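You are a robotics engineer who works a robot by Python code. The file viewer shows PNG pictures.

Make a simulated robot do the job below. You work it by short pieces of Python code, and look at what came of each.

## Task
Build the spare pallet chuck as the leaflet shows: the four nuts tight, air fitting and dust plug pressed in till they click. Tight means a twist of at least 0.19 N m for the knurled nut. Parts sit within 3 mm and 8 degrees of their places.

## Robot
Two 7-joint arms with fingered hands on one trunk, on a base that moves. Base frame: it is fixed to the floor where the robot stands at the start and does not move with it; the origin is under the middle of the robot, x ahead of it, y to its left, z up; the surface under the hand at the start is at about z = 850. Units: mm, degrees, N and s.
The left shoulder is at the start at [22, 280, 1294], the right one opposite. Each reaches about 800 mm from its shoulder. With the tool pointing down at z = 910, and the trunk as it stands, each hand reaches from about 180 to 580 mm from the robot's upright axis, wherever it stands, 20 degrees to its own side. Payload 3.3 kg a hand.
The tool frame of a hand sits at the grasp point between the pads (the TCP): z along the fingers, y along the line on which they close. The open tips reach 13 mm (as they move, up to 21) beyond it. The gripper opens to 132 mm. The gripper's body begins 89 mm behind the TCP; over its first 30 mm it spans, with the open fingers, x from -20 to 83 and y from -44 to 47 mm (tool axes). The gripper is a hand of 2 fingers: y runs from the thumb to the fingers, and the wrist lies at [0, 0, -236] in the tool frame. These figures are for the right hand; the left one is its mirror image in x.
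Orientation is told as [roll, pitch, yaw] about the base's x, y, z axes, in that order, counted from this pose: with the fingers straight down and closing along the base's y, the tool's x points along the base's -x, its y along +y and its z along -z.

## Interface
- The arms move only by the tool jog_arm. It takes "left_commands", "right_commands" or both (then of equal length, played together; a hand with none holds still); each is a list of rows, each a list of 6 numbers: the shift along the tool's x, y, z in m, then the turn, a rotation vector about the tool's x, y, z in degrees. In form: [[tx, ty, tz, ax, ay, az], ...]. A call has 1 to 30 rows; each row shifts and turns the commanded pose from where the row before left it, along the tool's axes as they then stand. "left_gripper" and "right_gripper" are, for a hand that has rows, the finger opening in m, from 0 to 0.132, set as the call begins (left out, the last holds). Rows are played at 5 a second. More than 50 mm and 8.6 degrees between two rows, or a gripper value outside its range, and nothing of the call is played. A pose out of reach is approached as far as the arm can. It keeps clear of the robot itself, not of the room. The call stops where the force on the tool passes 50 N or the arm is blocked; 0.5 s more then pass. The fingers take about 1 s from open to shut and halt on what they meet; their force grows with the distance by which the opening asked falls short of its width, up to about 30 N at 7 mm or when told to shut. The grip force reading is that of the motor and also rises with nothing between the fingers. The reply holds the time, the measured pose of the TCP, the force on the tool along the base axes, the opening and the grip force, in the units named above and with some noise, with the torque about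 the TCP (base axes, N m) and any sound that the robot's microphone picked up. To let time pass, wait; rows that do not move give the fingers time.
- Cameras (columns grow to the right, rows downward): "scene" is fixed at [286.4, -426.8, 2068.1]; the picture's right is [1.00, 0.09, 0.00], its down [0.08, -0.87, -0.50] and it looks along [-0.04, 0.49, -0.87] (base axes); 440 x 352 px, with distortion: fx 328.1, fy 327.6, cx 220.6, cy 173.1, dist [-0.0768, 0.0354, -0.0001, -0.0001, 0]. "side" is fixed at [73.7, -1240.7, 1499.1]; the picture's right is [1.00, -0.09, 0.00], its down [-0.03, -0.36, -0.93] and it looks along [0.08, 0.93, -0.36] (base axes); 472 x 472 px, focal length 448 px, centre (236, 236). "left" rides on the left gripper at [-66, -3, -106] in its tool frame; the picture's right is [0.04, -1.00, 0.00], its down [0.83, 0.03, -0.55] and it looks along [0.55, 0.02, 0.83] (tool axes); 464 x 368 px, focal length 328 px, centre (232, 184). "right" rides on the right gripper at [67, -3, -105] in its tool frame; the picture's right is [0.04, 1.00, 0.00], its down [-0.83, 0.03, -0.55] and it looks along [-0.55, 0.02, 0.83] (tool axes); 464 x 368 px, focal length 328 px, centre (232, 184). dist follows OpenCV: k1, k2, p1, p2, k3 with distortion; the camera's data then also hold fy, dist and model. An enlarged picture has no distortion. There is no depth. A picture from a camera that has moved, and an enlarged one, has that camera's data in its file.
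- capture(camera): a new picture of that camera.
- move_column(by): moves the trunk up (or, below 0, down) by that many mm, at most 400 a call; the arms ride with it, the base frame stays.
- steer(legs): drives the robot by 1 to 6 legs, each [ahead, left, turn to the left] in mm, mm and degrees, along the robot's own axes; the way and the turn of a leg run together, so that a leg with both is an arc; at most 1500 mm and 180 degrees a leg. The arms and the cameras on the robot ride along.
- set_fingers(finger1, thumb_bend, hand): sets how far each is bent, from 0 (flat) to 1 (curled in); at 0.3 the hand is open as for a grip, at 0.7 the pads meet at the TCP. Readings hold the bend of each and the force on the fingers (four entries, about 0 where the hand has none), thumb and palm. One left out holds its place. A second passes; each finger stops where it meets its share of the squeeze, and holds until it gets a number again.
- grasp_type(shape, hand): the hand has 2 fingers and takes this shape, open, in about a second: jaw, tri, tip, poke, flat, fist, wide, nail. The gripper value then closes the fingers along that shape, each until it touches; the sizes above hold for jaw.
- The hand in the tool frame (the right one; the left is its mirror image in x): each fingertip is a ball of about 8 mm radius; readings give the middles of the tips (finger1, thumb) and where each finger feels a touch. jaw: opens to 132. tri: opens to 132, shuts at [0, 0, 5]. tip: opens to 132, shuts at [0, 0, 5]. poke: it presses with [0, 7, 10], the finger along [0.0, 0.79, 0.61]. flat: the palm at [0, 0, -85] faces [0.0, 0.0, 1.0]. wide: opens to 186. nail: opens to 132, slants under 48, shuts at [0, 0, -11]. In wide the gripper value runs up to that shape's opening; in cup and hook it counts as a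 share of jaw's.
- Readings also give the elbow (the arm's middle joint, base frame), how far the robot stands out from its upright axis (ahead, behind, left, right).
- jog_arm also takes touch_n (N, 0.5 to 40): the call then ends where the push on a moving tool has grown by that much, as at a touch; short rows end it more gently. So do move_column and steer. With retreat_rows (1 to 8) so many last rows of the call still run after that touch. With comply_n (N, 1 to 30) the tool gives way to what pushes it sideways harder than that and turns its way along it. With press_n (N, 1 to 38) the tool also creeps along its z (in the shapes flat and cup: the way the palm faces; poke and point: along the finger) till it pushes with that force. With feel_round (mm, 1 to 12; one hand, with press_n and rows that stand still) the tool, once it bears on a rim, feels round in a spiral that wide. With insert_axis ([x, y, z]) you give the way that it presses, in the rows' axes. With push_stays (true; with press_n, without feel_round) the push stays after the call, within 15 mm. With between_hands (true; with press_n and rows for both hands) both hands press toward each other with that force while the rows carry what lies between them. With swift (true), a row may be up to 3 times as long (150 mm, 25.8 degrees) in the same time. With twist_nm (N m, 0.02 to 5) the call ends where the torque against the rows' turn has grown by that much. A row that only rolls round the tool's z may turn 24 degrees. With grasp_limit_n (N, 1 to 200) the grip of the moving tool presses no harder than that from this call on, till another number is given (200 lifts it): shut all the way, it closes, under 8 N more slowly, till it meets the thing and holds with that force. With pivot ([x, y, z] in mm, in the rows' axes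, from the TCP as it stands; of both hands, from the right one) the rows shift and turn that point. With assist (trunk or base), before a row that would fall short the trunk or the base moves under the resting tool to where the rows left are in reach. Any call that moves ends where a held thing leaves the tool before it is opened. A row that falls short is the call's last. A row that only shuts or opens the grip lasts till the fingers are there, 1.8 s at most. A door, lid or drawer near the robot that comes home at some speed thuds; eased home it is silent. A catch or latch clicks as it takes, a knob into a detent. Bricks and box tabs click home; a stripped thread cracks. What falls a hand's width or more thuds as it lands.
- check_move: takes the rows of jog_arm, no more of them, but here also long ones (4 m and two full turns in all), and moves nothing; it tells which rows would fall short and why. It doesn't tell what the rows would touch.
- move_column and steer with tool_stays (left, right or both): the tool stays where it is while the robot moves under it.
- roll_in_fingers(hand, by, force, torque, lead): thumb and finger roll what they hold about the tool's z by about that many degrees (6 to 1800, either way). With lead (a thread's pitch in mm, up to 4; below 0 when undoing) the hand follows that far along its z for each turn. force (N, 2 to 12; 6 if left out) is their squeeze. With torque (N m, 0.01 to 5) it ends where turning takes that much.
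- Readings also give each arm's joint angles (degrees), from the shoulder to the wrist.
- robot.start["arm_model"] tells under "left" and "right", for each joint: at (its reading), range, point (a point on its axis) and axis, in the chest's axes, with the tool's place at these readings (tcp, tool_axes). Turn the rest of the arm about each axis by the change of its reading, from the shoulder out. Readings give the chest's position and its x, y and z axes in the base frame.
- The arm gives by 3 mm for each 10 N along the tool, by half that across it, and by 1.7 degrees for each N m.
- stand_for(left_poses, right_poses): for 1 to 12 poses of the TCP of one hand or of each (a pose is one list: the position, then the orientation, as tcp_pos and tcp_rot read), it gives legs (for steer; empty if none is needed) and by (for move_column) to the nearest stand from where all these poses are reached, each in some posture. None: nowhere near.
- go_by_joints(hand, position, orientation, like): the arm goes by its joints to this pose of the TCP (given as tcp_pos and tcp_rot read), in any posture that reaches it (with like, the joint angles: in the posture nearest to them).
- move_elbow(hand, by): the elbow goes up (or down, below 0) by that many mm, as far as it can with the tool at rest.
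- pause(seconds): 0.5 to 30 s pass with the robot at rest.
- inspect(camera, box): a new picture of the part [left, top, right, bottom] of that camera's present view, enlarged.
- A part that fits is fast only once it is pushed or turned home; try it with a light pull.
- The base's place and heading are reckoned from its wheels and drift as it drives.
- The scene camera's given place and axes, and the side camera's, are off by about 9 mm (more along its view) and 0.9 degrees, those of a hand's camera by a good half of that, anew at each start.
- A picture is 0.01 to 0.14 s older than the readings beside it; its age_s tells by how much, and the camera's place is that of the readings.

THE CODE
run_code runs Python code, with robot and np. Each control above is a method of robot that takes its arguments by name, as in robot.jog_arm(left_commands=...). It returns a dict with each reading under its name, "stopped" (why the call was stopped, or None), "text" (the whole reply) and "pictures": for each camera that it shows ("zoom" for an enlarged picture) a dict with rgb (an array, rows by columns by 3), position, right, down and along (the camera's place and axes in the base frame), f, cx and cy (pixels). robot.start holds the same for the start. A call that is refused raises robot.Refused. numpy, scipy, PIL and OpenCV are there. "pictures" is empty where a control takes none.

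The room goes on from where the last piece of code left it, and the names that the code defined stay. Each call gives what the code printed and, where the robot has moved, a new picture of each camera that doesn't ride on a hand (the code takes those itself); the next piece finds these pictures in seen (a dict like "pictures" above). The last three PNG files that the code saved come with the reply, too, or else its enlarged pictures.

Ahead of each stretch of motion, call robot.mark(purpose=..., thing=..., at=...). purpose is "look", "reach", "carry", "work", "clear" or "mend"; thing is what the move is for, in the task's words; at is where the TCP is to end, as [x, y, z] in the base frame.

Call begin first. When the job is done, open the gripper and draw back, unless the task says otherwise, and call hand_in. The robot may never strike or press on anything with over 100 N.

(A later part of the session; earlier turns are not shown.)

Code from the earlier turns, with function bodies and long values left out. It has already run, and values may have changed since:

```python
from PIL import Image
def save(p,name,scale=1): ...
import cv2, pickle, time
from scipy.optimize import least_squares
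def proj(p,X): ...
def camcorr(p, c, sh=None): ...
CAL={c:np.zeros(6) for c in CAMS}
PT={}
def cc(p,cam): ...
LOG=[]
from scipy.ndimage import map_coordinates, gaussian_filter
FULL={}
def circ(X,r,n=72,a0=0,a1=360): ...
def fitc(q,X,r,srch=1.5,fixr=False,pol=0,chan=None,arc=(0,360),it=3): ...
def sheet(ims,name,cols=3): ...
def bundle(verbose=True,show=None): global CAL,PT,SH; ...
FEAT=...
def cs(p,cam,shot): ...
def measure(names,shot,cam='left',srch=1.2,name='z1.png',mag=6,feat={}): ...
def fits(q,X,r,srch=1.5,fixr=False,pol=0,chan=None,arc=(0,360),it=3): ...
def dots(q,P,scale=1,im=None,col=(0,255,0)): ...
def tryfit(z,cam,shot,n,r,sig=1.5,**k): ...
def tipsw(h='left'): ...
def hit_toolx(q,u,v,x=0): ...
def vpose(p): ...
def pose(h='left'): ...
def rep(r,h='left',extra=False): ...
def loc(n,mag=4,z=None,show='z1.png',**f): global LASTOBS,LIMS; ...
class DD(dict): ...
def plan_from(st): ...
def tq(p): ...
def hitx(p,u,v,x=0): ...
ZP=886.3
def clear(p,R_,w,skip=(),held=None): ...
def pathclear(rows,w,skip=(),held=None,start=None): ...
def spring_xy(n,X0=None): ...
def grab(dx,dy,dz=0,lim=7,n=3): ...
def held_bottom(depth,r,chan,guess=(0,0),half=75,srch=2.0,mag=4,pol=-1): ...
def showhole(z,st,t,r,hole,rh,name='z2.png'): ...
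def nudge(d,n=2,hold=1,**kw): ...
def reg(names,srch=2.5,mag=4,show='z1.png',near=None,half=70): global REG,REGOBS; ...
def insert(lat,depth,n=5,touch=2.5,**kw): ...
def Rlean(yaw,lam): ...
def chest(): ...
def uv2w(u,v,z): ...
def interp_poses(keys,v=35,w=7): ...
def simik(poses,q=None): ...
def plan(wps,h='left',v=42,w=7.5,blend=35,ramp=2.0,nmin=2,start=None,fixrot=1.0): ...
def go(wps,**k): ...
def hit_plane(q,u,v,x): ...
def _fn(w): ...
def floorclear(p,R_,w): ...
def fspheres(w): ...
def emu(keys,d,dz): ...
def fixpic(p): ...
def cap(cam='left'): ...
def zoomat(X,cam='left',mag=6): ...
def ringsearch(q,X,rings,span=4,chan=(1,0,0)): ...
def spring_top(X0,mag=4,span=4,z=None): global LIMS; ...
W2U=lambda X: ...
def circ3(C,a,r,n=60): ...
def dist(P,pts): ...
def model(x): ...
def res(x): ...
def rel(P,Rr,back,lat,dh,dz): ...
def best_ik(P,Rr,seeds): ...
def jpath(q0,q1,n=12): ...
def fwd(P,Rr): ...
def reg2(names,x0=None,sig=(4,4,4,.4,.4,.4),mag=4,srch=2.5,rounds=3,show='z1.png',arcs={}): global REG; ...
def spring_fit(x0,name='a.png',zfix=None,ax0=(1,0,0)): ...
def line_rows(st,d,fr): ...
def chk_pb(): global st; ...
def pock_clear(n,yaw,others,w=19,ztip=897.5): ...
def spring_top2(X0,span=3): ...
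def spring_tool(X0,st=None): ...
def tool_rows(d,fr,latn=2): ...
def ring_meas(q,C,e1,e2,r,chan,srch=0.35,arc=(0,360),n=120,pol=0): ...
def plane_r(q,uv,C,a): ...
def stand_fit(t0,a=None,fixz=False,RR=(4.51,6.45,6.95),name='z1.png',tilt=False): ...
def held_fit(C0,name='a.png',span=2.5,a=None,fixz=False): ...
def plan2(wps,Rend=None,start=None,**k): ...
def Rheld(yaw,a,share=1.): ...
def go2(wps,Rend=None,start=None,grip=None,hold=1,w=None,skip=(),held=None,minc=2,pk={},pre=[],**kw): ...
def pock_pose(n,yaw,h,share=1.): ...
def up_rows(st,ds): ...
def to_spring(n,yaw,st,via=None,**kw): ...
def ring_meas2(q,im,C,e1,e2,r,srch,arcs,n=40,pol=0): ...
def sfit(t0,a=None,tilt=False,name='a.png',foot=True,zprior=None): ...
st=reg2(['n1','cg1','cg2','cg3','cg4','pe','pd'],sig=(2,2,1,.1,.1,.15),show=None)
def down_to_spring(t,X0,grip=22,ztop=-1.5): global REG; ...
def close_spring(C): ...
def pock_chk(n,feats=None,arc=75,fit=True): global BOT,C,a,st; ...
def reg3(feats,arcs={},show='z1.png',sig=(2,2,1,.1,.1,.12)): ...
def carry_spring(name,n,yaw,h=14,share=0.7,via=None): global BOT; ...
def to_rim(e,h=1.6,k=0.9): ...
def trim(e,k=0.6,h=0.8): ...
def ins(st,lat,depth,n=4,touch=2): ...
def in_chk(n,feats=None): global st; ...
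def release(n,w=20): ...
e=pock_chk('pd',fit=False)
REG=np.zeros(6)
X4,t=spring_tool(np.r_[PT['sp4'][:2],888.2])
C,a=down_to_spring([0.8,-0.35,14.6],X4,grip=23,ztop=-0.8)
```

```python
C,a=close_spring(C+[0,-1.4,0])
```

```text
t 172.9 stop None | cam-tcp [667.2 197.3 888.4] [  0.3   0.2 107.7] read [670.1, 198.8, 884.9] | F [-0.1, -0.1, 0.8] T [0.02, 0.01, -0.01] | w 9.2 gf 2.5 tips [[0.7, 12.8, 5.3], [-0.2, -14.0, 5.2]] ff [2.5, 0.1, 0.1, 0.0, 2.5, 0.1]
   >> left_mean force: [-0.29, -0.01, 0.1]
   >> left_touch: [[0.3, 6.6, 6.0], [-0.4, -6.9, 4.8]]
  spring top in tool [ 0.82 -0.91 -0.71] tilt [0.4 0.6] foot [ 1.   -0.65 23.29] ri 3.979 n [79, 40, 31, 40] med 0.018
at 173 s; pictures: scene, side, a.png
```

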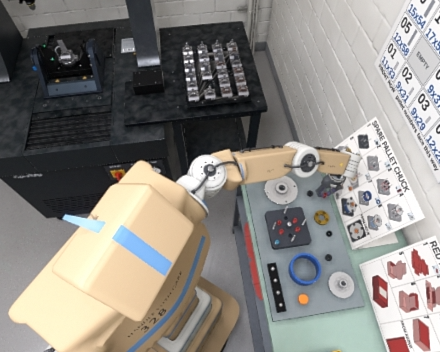

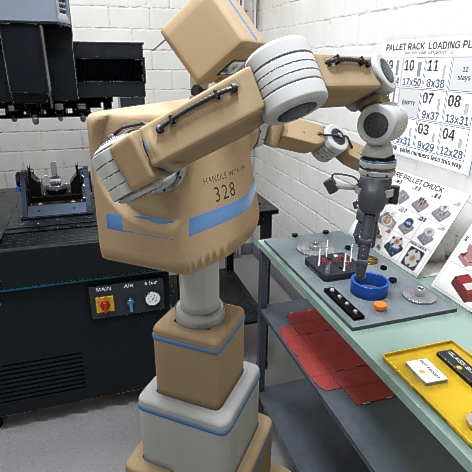

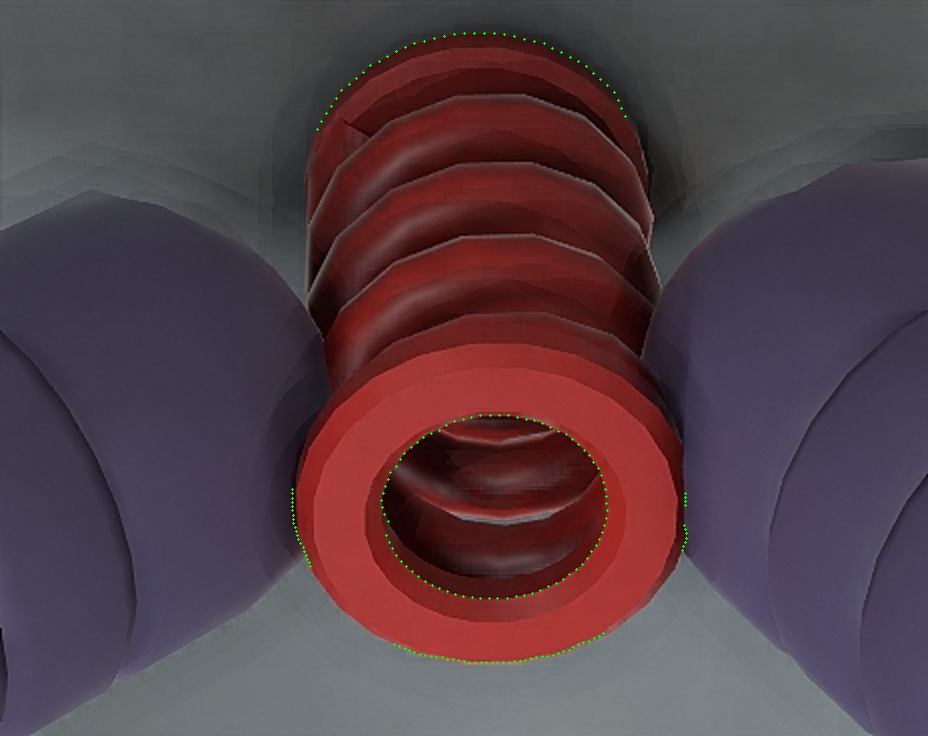

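```python
print(PT['post'],PT['sL'],PT['fit'] if 'fit' in PT else None)
C_pre,a_pre=C.copy(),a.copy()
r=carry_spring('sp4','pc',102.5,h=16)
e=pock_chk('pc',['pc','pf','post','sL','sR','sN','sF']);save(FULL['left'],'z2.png',2)
```

```text
[515.05919445  44.26059606 915.76154872] [502.63195662 101.45459395 946.19409443] [676.71834213  34.07941898 899.39189838]
t 176.3 stop None | cam-tcp [506.6  78.8 925.5] [ -0.4  -0.4 102.6] read [507.3, 81.1, 922.0] | F [-0.1, -0.4, -0.3] T [0.01, -0.03, -0.06] | w 8.6 gf 2.4 tips [[0.7, 12.8, 5.3], [-0.2, -14.0, 5.2]] ff [2.2, 0.0, 0.0, 0.1, 2.3, 0.1]
   >> left_touch: [[1.2, 7.5, 5.7], [-0.6, -6.6, 5.2]]
   rows 13 clear (9.4, 'sL', 9) err [-0.1 -1.7 -0.1] q [91.1, 85.5, -117.7, 113.5, -65.2, -11.1, -24.5]
  spring top in tool [ 0.2  -0.39 -1.93] tilt [ 0.7 -1. ] foot [ 0.49 -0.79 22.06] ri 3.897 n [80, 40, 26, 32] med 0.028
  reg ['pc', 'pf', 'post', 'sL'] [-1.03  0.12 -0.71 -0.03 -0.12  0.01] rms 0.96
  foot-hole world [-0.79 -1.12 16.54] tool [  0.82   0.86 -16.56] axis [ 0.027 -0.001 -1.   ]
at 176 s; pictures: scene, side, z1.png, a.png, z2.png
```

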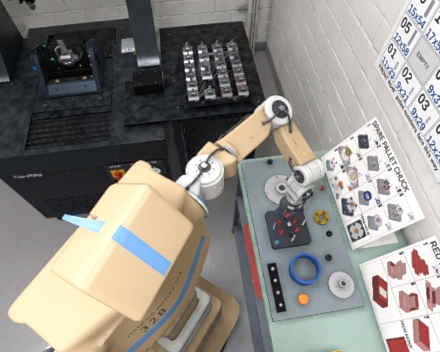

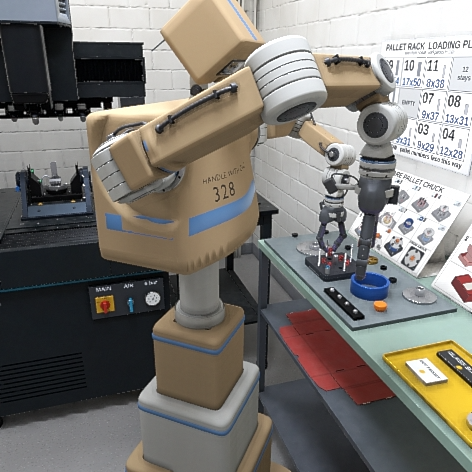

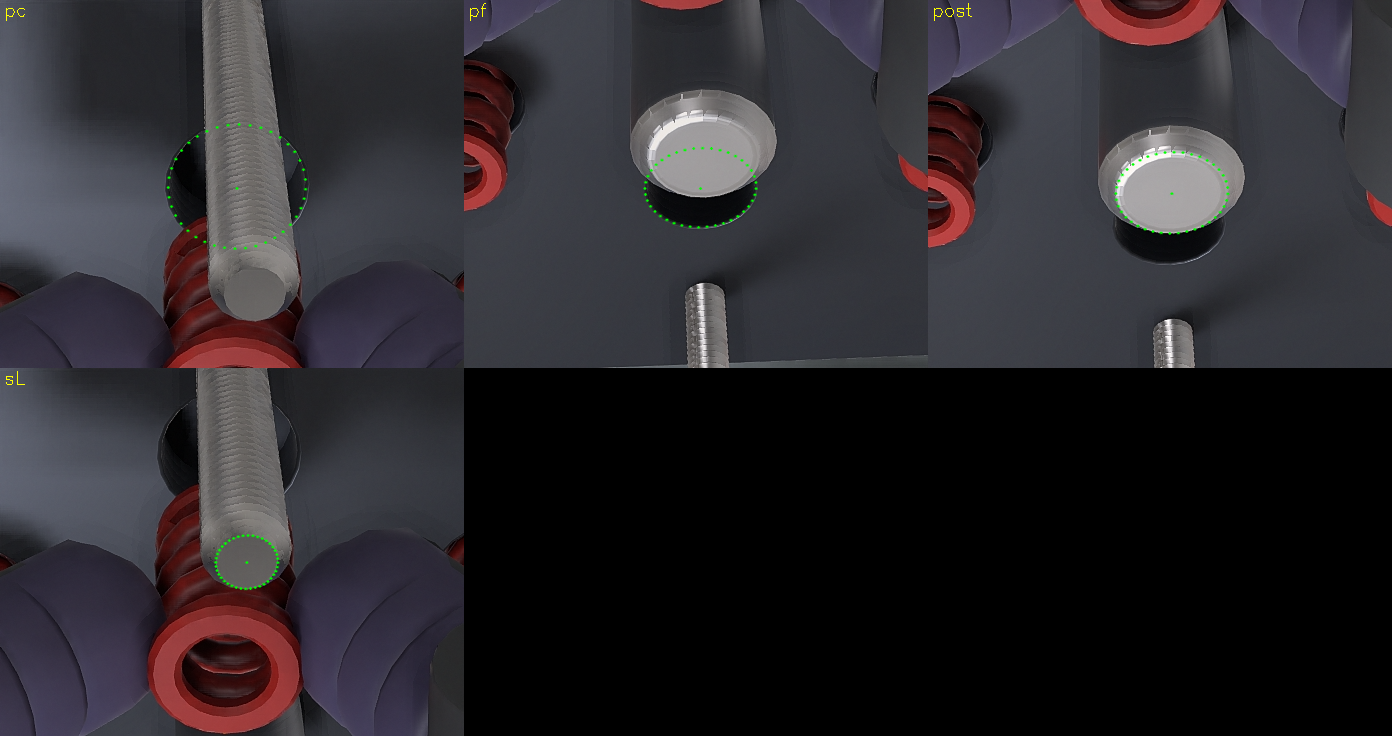

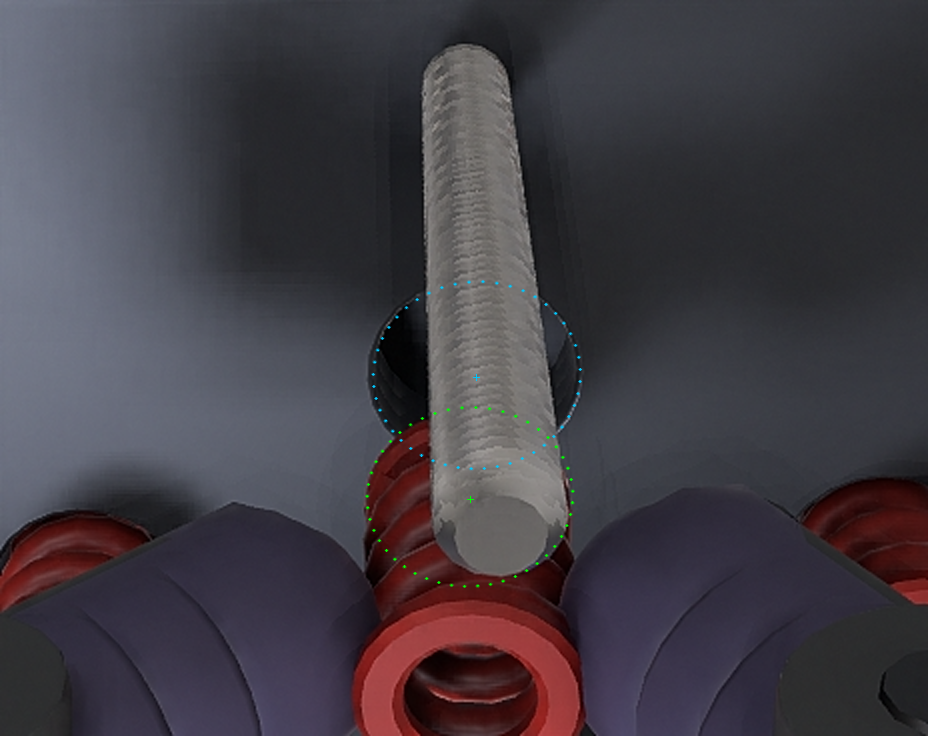

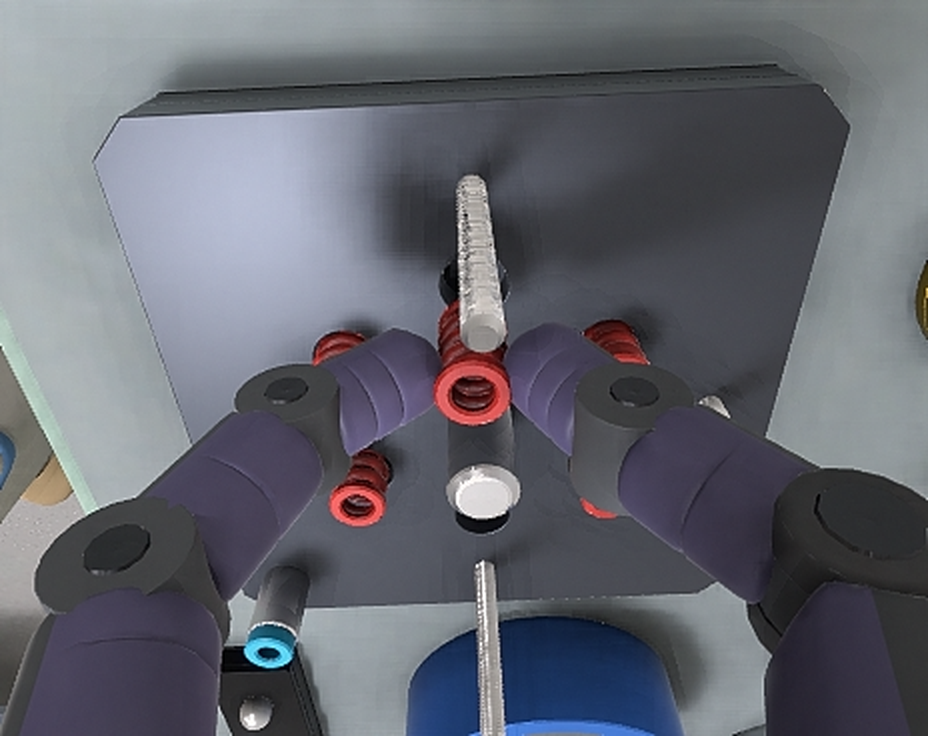

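```python
Cx,ax_=sfit(C_pre,a=a_pre,tilt=True,zprior=None,name='z2.png')
p,R_=pose();z=zoomat(p+R_@C_pre,'left',6);q=tq(z)
X,r_,e_=fitc(q,C_pre+[0.2,0.4,0.5],3.99,srch=0.5,pol=1,chan=(1,0,0),it=4);o=q['position'];print(X,r_,e_,'range-corrected',(o+(X-o)*3.99/r_).round(2))
FEAT['post']={'r':6.0,'srch':0.8}
def learn(n,X0,r,**f):
    z=zoomat(X0,'left',5);q=camcorr(z,CAL['left'],REG);X,r_,e=fitc(q,X0,r,it=5,**f);PT[n]=X;FEAT[n]=dict(r=r_,**f);print(n,X.round(2),'r %.2f e %.3f'%(r_,e));return dots(q,np.vstack([circ(X,r_,40),X]))
ims=[learn('t_pa',np.r_[PT['pa'][:2],899.7],4.0,srch=0.9,pol=1,chan=(1,0,0)),learn('t_fit',np.r_[PT['fh'][:2],911.3],5.6,srch=1.0,pol=-1,chan=(-1,0.5,0.5)),learn('t_post',PT['post'],5.5,srch=0.6)]
sheet(ims,'a.png',3)
```

```text
spring top in tool [ 0.21 -0.39 -1.92] tilt [ 0.7 -0.9] foot [ 0.51 -0.77 22.08] ri 3.896 n [80, 40, 25, 33] med 0.027
[ 1.10164796 -0.37101429 -0.207108  ] 3.9709514518767555 0.013640332965861732 range-corrected [ 1.43 -0.37  0.24]
t_pa [488.14  21.01 899.7 ] r 3.98 e 0.012
t_fit [469.5  -26.69 911.3 ] r 6.53 e 0.025
t_post [515.36  44.28 915.76] r 6.21 e 0.064
at 176 s; pictures: z2.png, a.png
```

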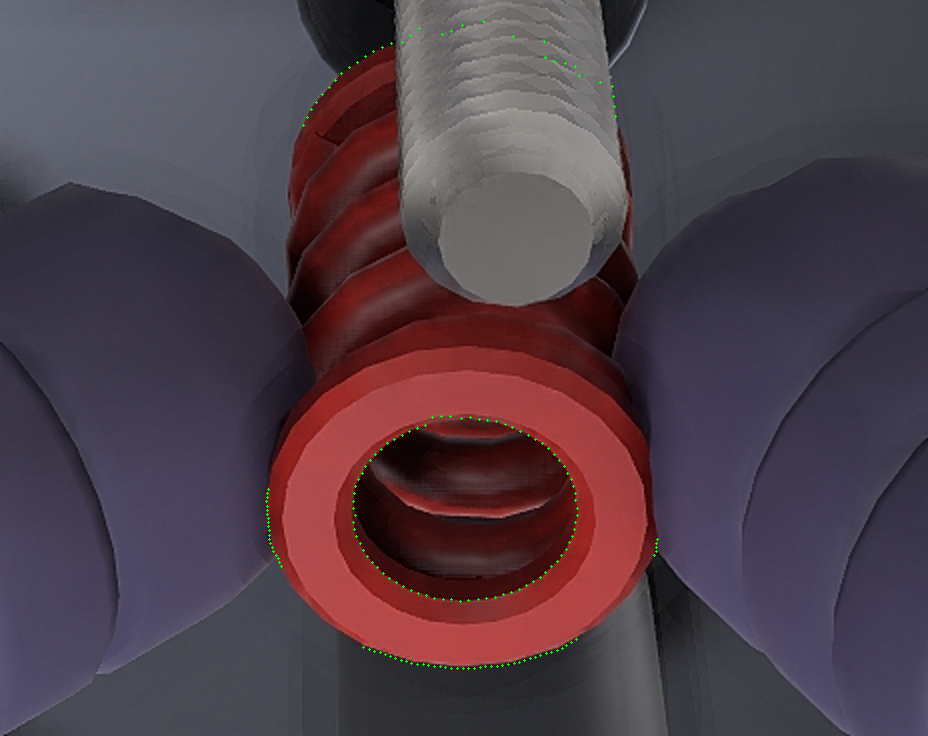

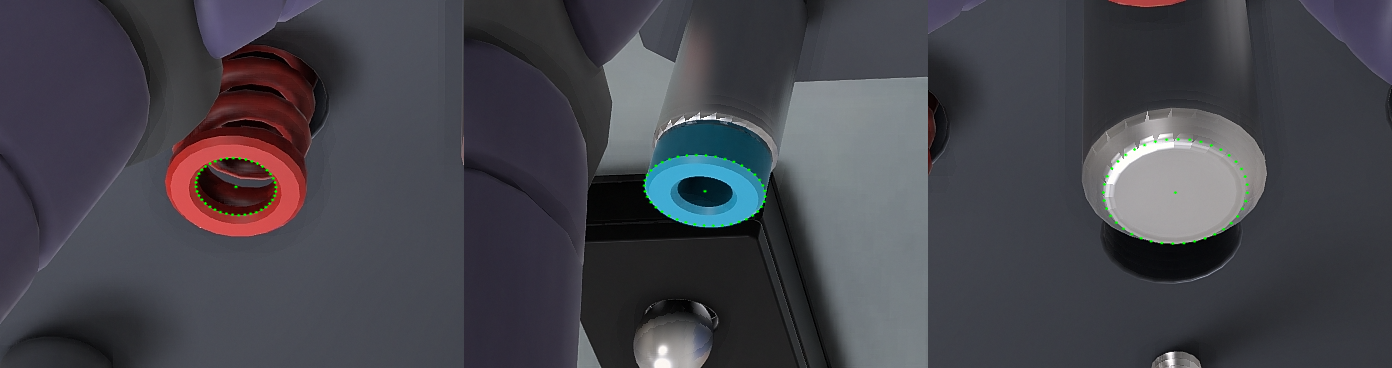

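```python
C=np.array([1.1,-0.37,-0.7]);BOT=np.array([1.2,-0.77,23.3]);a=(BOT-C)/np.linalg.norm(BOT-C)
e=st[0]+st[1]@BOT-PT['pc'];print(e)
to_rim(e,h=1.6,k=0.75)
FEAT['pc_']=FEAT['pc']
e=pock_chk('pc',['pc','pf','t_pa','t_fit','t_post','sL'],fit=False,arc=110)
```

```text
[-0.64359629 -1.80118961 15.30372152]
t 177.5 stop None | cam-tcp [509.   80.2 911.9] [ -0.4  -0.5 102.5] read [509.6, 82.2, 909.0] | F [-0.1, -0.5, -0.5] T [0.01, -0.02, -0.03] | w 8.6 gf 2.3 tips [[0.7, 12.8, 5.3], [-0.2, -14.0, 5.2]] ff [2.2, 0.0, 0.1, 0.0, 2.3, 0.0]
   >> left_touch: [[0.6, 7.3, 6.6], [-0.7, -7.4, 5.1]]
  reg ['pf', 't_pa', 't_post', 'sL'] [-0.58  0.12 -0.75 -0.02 -0.07  0.19] rms 0.95
  foot-hole world [ 2.27 -0.35  1.56] tool [ 0.83 -2.15 -1.55] axis [ 0.023  0.008 -1.   ]
at 177 s; pictures: scene, side, z1.png, a.png
```

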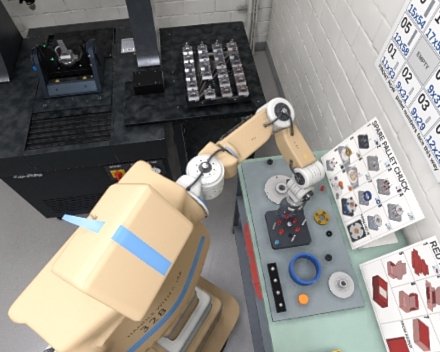

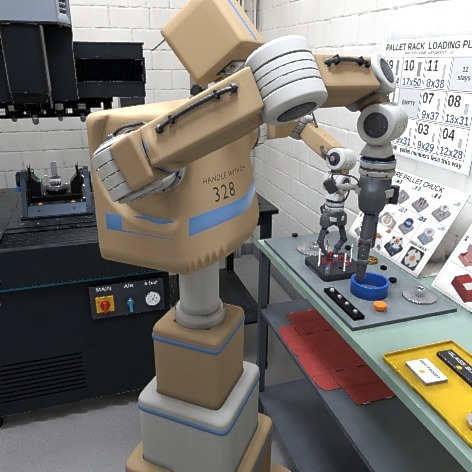

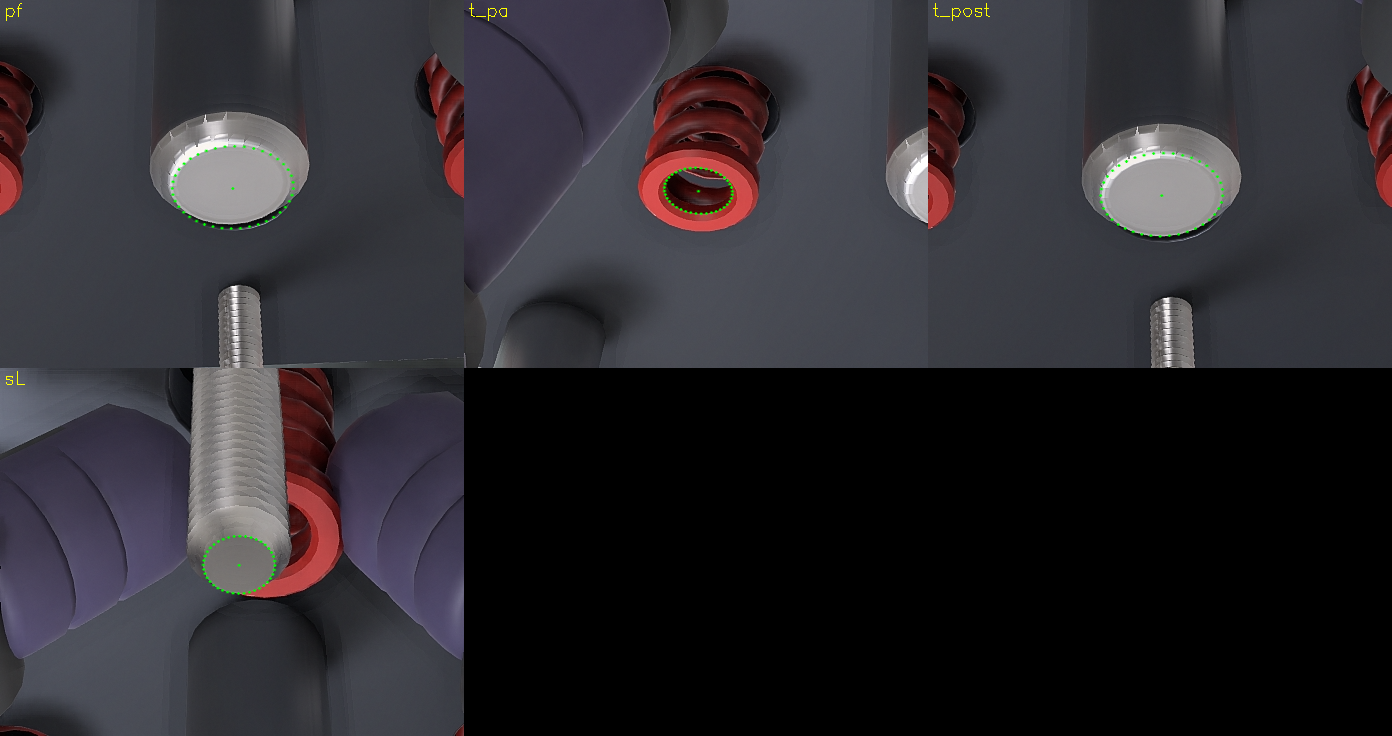

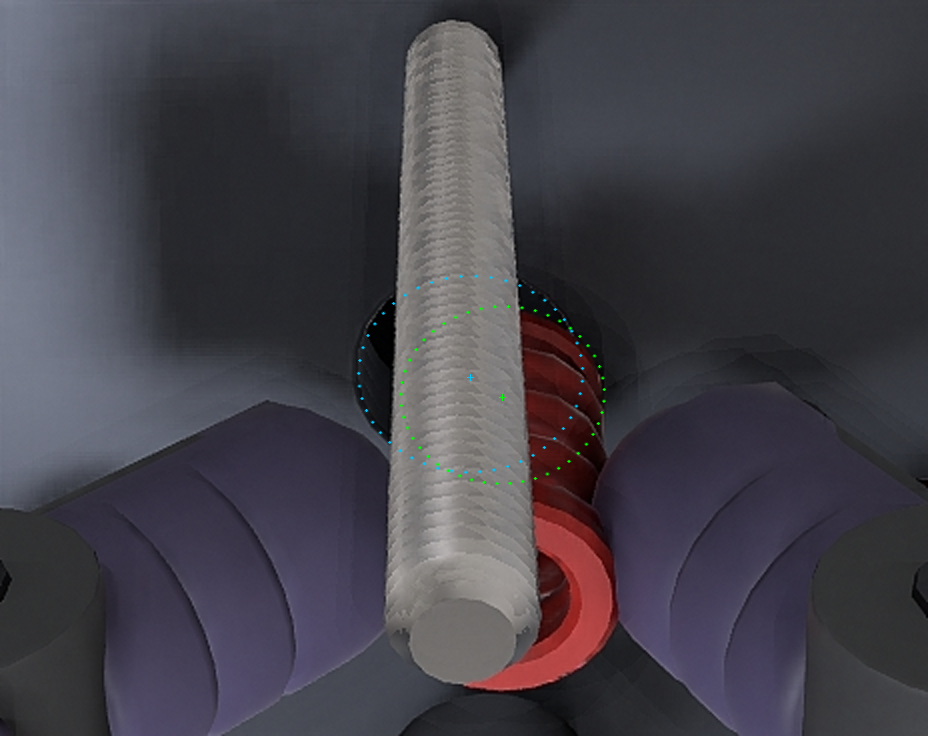

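```python
trim(e,k=0.62,h=1.3)
e=pock_chk('pc',['t_pa','t_post','sL','t_fit'],fit=False)
```

```text
t 177.9 stop None | cam-tcp [506.4  80.6 910.1] [ -0.4  -0.5 102.7] read [508.9, 82.1, 908.1] | F [-0.6, -0.4, 0.3] T [-0.03, 0.02, 0.0] | w 8.6 gf 2.4 tips [[0.7, 12.8, 5.3], [-0.2, -14.0, 5.2]] ff [2.2, 0.0, 0.0, 0.1, 2.3, 0.0]
   >> left_touch: [[1.1, 6.9, 5.4], [-0.3, -6.6, 5.0]]
  reg ['t_pa', 't_post', 't_fit'] [ 0.66 -0.82  0.21 -0.02 -0.   -0.01] rms 0.25
  foot-hole world [ 0.56 -0.94  0.73] tool [ 1.03 -0.34 -0.74] axis [ 0.021  0.01  -1.   ]
at 178 s; pictures: scene, side, z1.png, a.png
```

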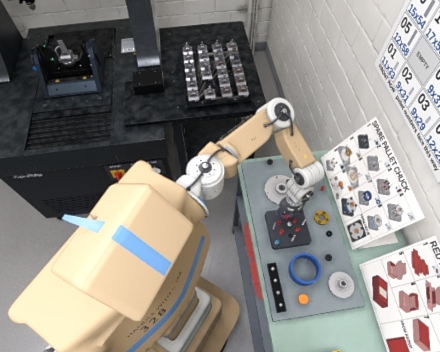

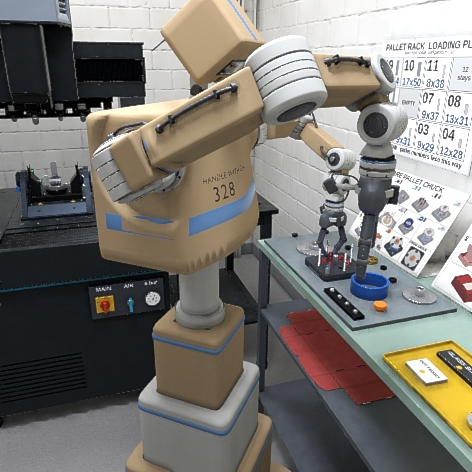

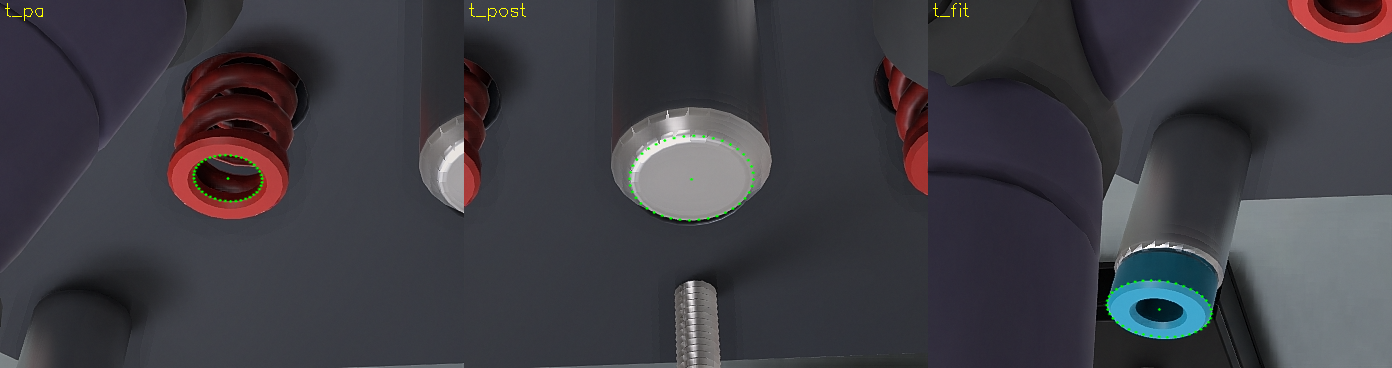

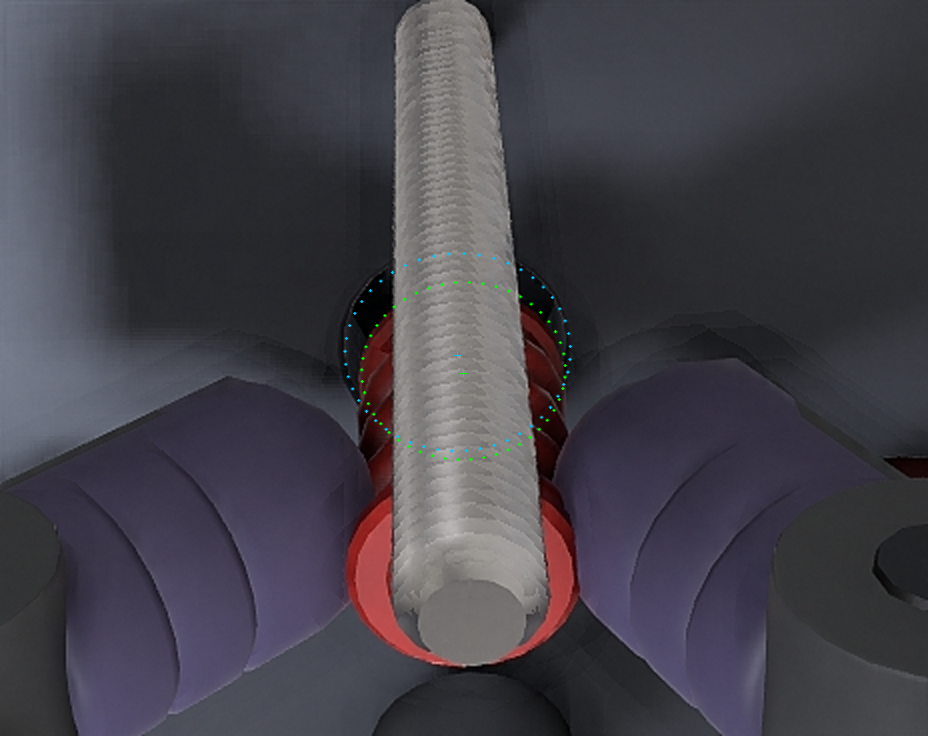

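```python
r=ins(st,-0.75*e,e[2]+5.8,n=5)
e=pock_chk('pc',['t_pa','t_post','t_fit'],fit=False)
```

```text
t 179.4 stop None | cam-tcp [507.9  83.8 904.6] [ -0.3  -0.6 102.7] read [508.5, 83.7, 901.2] | F [-0.1, -0.5, 0.4] T [0.04, 0.02, 0.0] | w 7.9 gf 2.4 tips [[-0.4, 11.5, 5.0], [0.5, -11.4, 4.0]] ff [1.4, 0.0, 0.0, 0.1, 1.3, 0.0]
   >> left_touch: [[0.4, 6.9, 5.5], [-1.0, -7.5, 5.2]]
  reg ['t_pa', 't_post'] [-0.83 -1.51 -0.54 -0.01  0.01  0.02] rms 0.37
  foot-hole world [ 0.61  1.69 -5.48] tool [-1.46 -0.93  5.5 ] axis [ 0.021  0.01  -1.   ]
at 179 s; pictures: scene, side, z1.png, a.png
```

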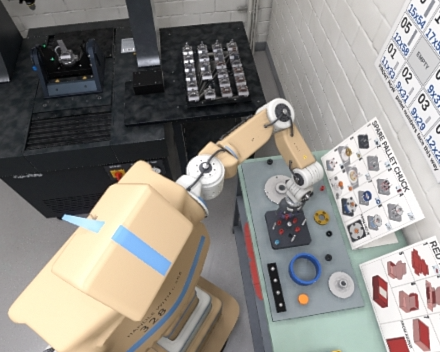

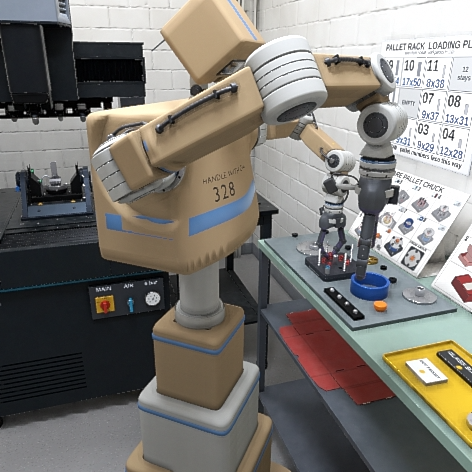

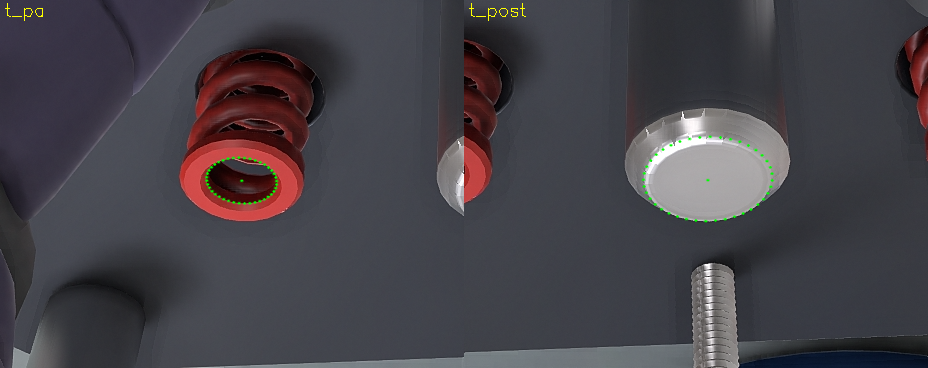

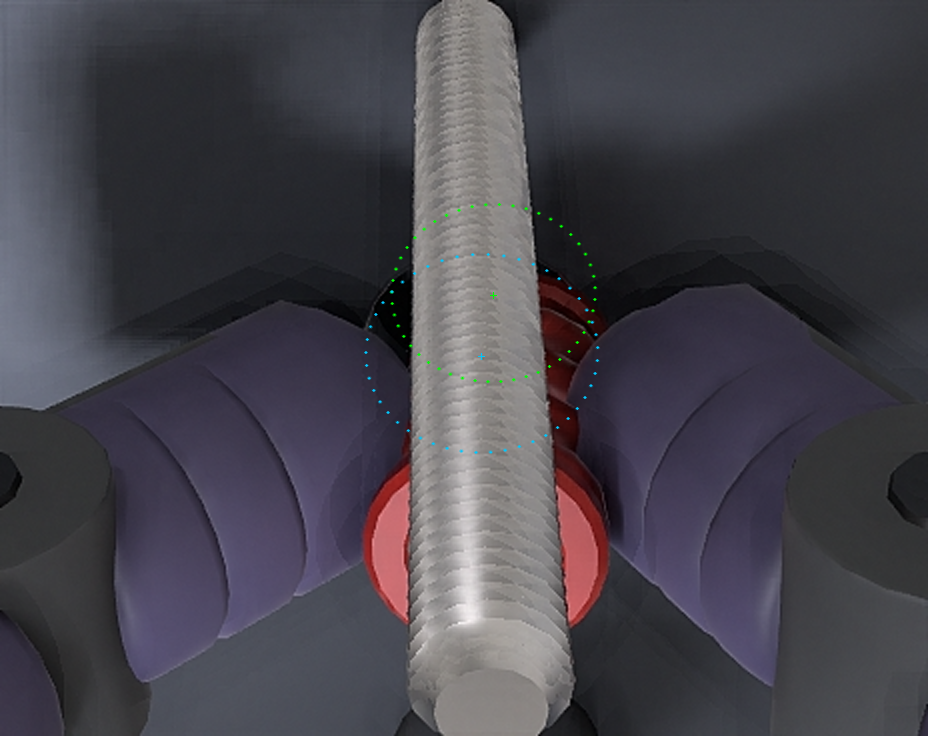

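```python
p,R_=pose();z=zoomat(p+R_@np.array([0,-1,8.]),'left',5);Zs_=z
I=np.asarray(z['rgb']).astype(float);I=np.clip((I/255)**0.6*255,0,255).astype('uint8')
Image.fromarray(cv2.resize(I,None,fx=2,fy=2,interpolation=cv2.INTER_CUBIC)).save('a.png')
z2=zoomat(PT['pc']+[0,0,12],'side',6);save(z2,'z1.png',2)
z3=zoomat(PT['pc']+[0,0,12],'scene',6);save(z3,'z2.png',2)
print(LOG[-1][:900])
```

```text
t: 179.4
left_tcp_pos: [508.5, 83.7, 901.2]
left_tcp_rot: [-0.6, -0.5, 102.5]
left_contact_force: [-0.1, -0.5, 0.4]
left_ft_torque: [0.04, 0.02, 0.0]
left_gripper_width: 7.9
left_gripper_force: 2.4
left_shape: tip
left_bend: [0.68, 0.67]
left_finger forces: [1.4, 0.0, 0.0, 0.1, 1.3, 0.0]
left_fingertips: [[-0.4, 11.5, 5.0], [0.5, -11.4, 4.0]]
left_touch: [[0.4, 6.9, 5.5], [-1.0, -7.5, 5.2]]
left_joint angles: [87.3, 83.7, -119.4, 110.2, -59.6, -11.8, -26.5]
left_elbow: [399.2, 217.3, 1315.1]
right_tcp_pos: [380.9, -521.3, 1164.9]
right_tcp_rot: [-0.2, 0.0, -27.2]
right_contact_force: [-0.8, 0.1, 0.1]
right_ft_torque: [0.01, 0.01, 0.02]
right_gripper_width: 131.7
right_gripper_force: 0.1
right_shape: jaw
right_bend: [0.3, 0.3]
right_finger forces: [0.1, 0.0, 0.0, 0.0, 0.0, 0.0]
right_fingertips: [[0.0, 74.3, 4.6], [0.0, -74.0, 5.1]]
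right_joint angles: [119.9, 4.0, -103.5, 82.3, -83.2, 30
at 179 s; pictures: a.png, z1.png, z2.png
```

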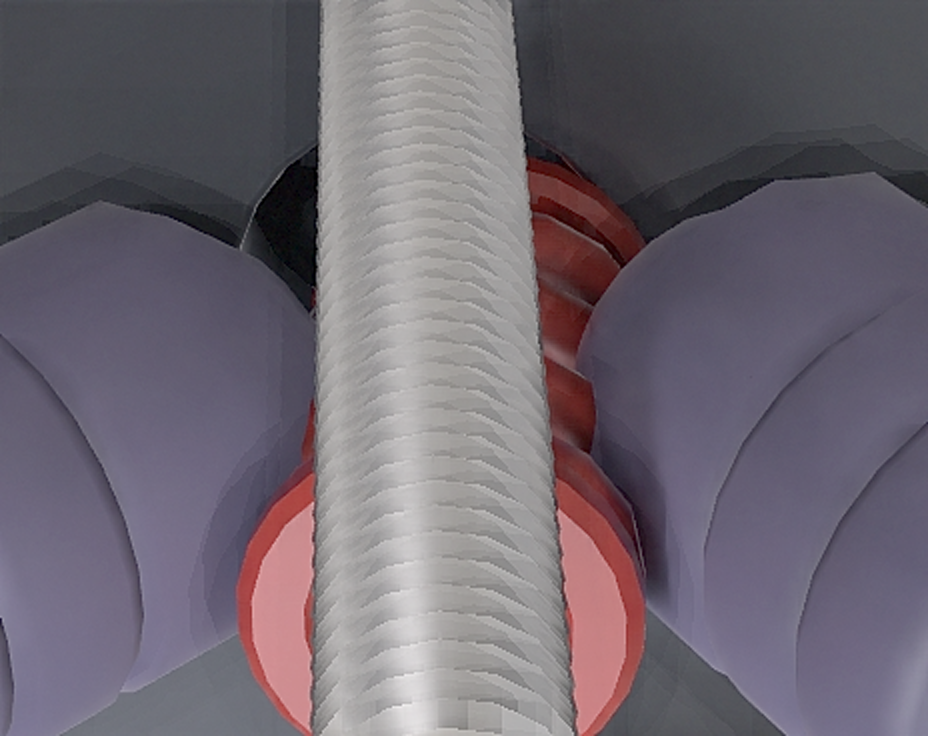

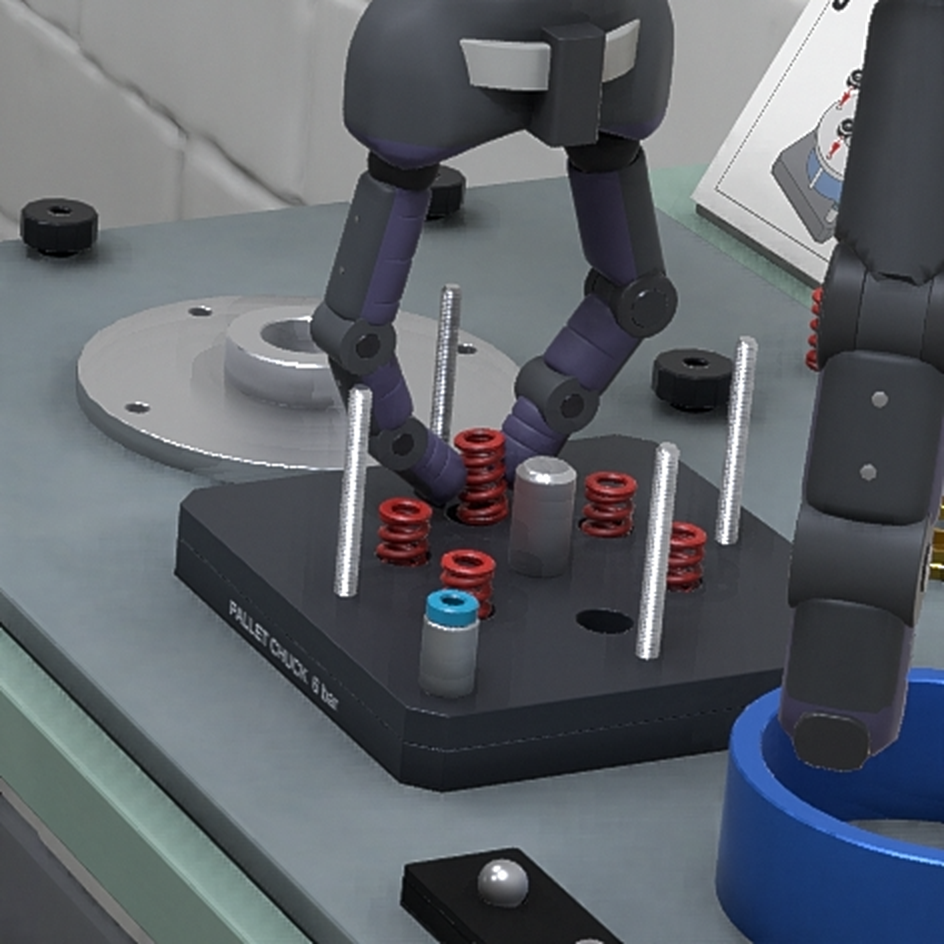

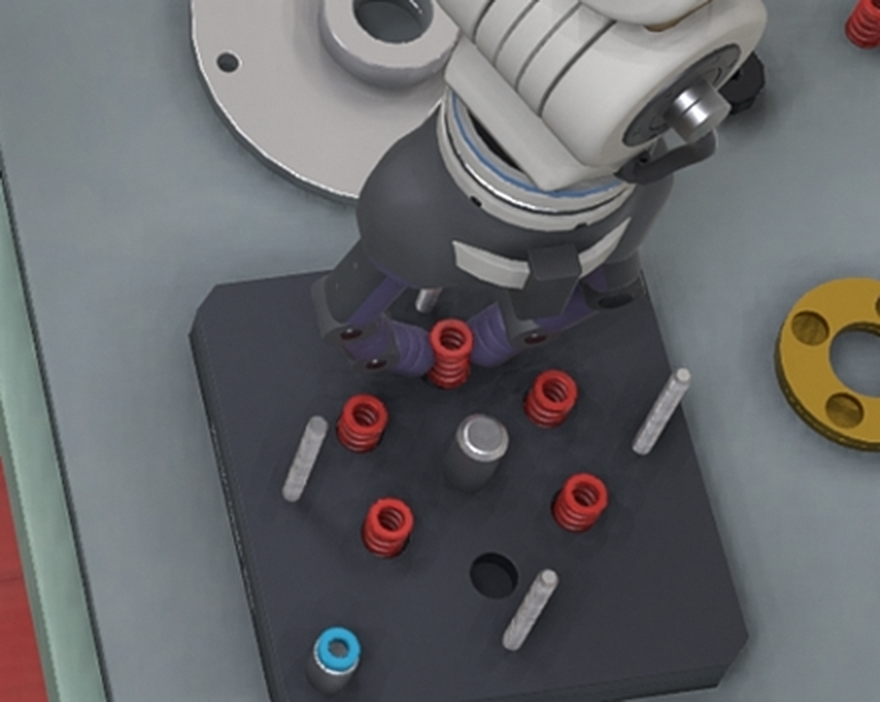

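```python
FEAT['t_post']['srch']=0.8
ims=[]
q=camcorr(Zs_,CAL['left'],REG)
I0=np.asarray(Zs_['rgb']).astype(float);imC=gaussian_filter((I0[...,0]-I0[...,1:].mean(-1))/(I0.sum(-1)+25),0.8)
foot=np.array([[530,157],[560,168],[590,187],[620,213],[644,243]])/2
rim=np.array([[315,146],[290,165],[262,197],[241,245],[528,137],[556,150]])/2
top=np.array([[237,600],[240,560],[243,645],[646,600],[643,640],[640,560]])/2
def fit_xy(q,uv,z,r,X0):
    s=least_squares(lambda x:plane_r(q,uv,np.r_[x,z],np.array([0,0,1.]))-r,X0[:2]);return np.r_[s.x,z],s.fun.round(2)
F,fr=fit_xy(q,foot,ZP+0.5,7.0,PT['pc']+[2,0,0]);H,hr=fit_xy(q,rim,ZP,7.95,PT['pc']);T,tr=fit_xy(q,top,ZP+23.5,7.0,PT['pc']+[1,0,0])
for nm,X,r_ in(('foot',F,fr),('rim',H,hr),('top',T,tr)): print(nm,(X-PT['pc']).round(2),'tool',(st[1].T@(X-H)).round(2),r_)
print('foot in tool',(st[1].T@(F-st[0])).round(2),'top in tool',(st[1].T@(T-st[0])).round(2))
zs_=robot.inspect(camera='side',box=[int(x) for x in (lambda u,v:(u-20,v-20,u+20,v+20))(*proj(cc(cap('side'),'side'),PT['pc']+[0,0,8]))])['pictures']['zoom'];save(zs_,'a.png',2)
```

```text
foot [1.85 0.09 0.51] tool [ 0.59 -1.93 -0.49] [ 0.06  0.01 -0.09 -0.06  0.09]
rim [-0.16  0.24  0.01] tool [0. 0. 0.] [ 0.05  0.03  0.   -0.08 -0.08  0.03]
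top [-0.56  1.87 23.51] tool [ -1.91  -0.1  -23.48] [-0.08  0.07 -0.07 -0.07  0.05 -0.07]
foot in tool [ 2.98 -1.67 17.29] top in tool [ 0.48  0.17 -5.7 ]
at 179 s; pictures: a.png
```

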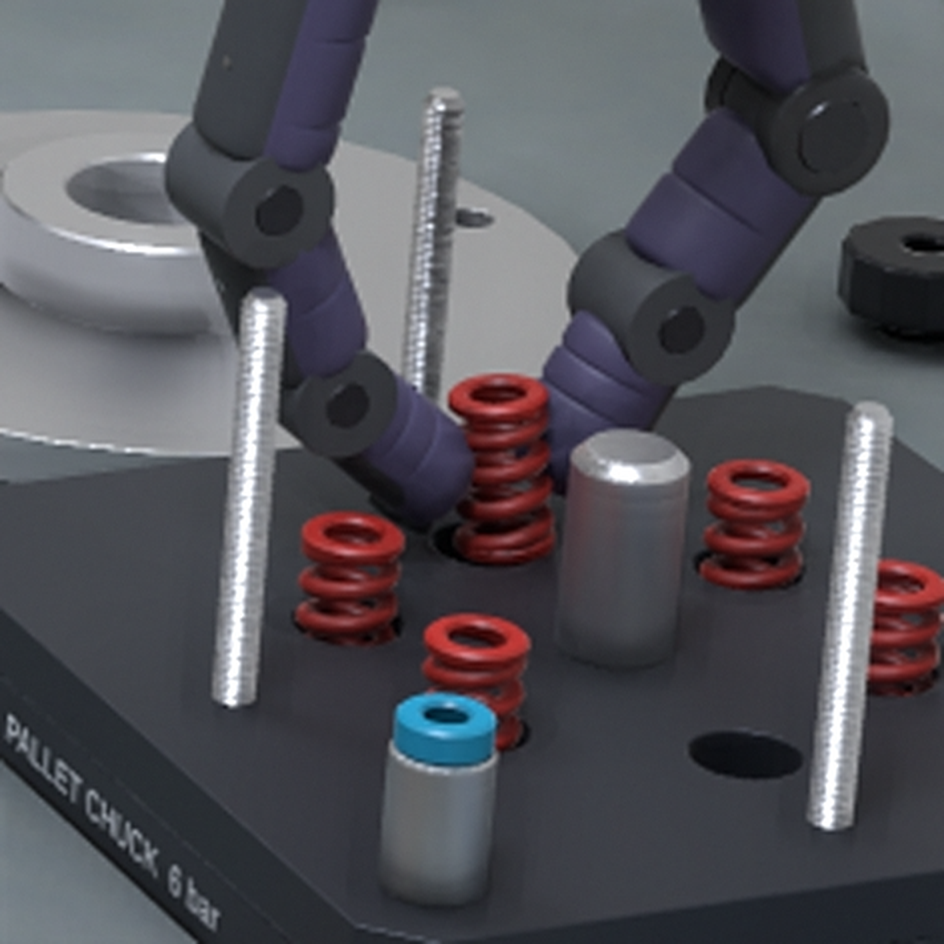

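```python
robot.mark(purpose='mend',thing='spring',at=[float(x) for x in st[0]+st[1]@np.array([-0.8,1.6,3])])
r=rep(robot.jog_arm(left_commands=[[-0.0004,0.0008,0.0001,0,0,0]]*2+[[0.]*6]))
st=reg3(['t_pa','t_post','t_fit'],show=None);print((st[1].T@(st[0]-PT['pc'])).round(2))
def look2(n):
    p,R_=pose();z=zoomat(p+R_@np.array([0,-1,8.]),'left',5);global Zs_;Zs_=z
    I=np.asarray(z['rgb']).astype(float);I=np.clip((I/255)**0.6*255,0,255).astype('uint8')
    Image.fromarray(cv2.resize(I,None,fx=2,fy=2,interpolation=cv2.INTER_CUBIC)).save('a.png')
    cap('side');z2=zoomat(PT[n]+[0,0,12],'side',6);I=np.asarray(z2['rgb'])[136:336,136:336];Image.fromarray(cv2.resize(I,None,fx=4,fy=4,interpolation=cv2.INTER_CUBIC)).save('z1.png')
look2('pc')
```

```text
t 180.3 stop None | cam-tcp [505.   83.  903.9] [ -0.4  -0.5 102.6] read [506.4, 82.3, 902.1] | F [0.4, -0.2, -0.4] T [0.02, 0.01, -0.01] | w 8.0 gf 2.7 tips [[0.1, 11.6, 4.3], [0.5, -11.4, 4.0]] ff [1.8, 0.0, 0.1, 0.0, 1.9, 0.0]
   >> left_touch: [[0.2, 5.9, 4.7], [0.3, -6.9, 5.0]]
  reg ['t_pa', 't_post'] [-0.02 -0.71 -0.69 -0.01  0.01  0.03] rms 0.33
[ -3.1    1.9  -16.97]
at 180 s; pictures: scene, side, a.png, z1.png
```

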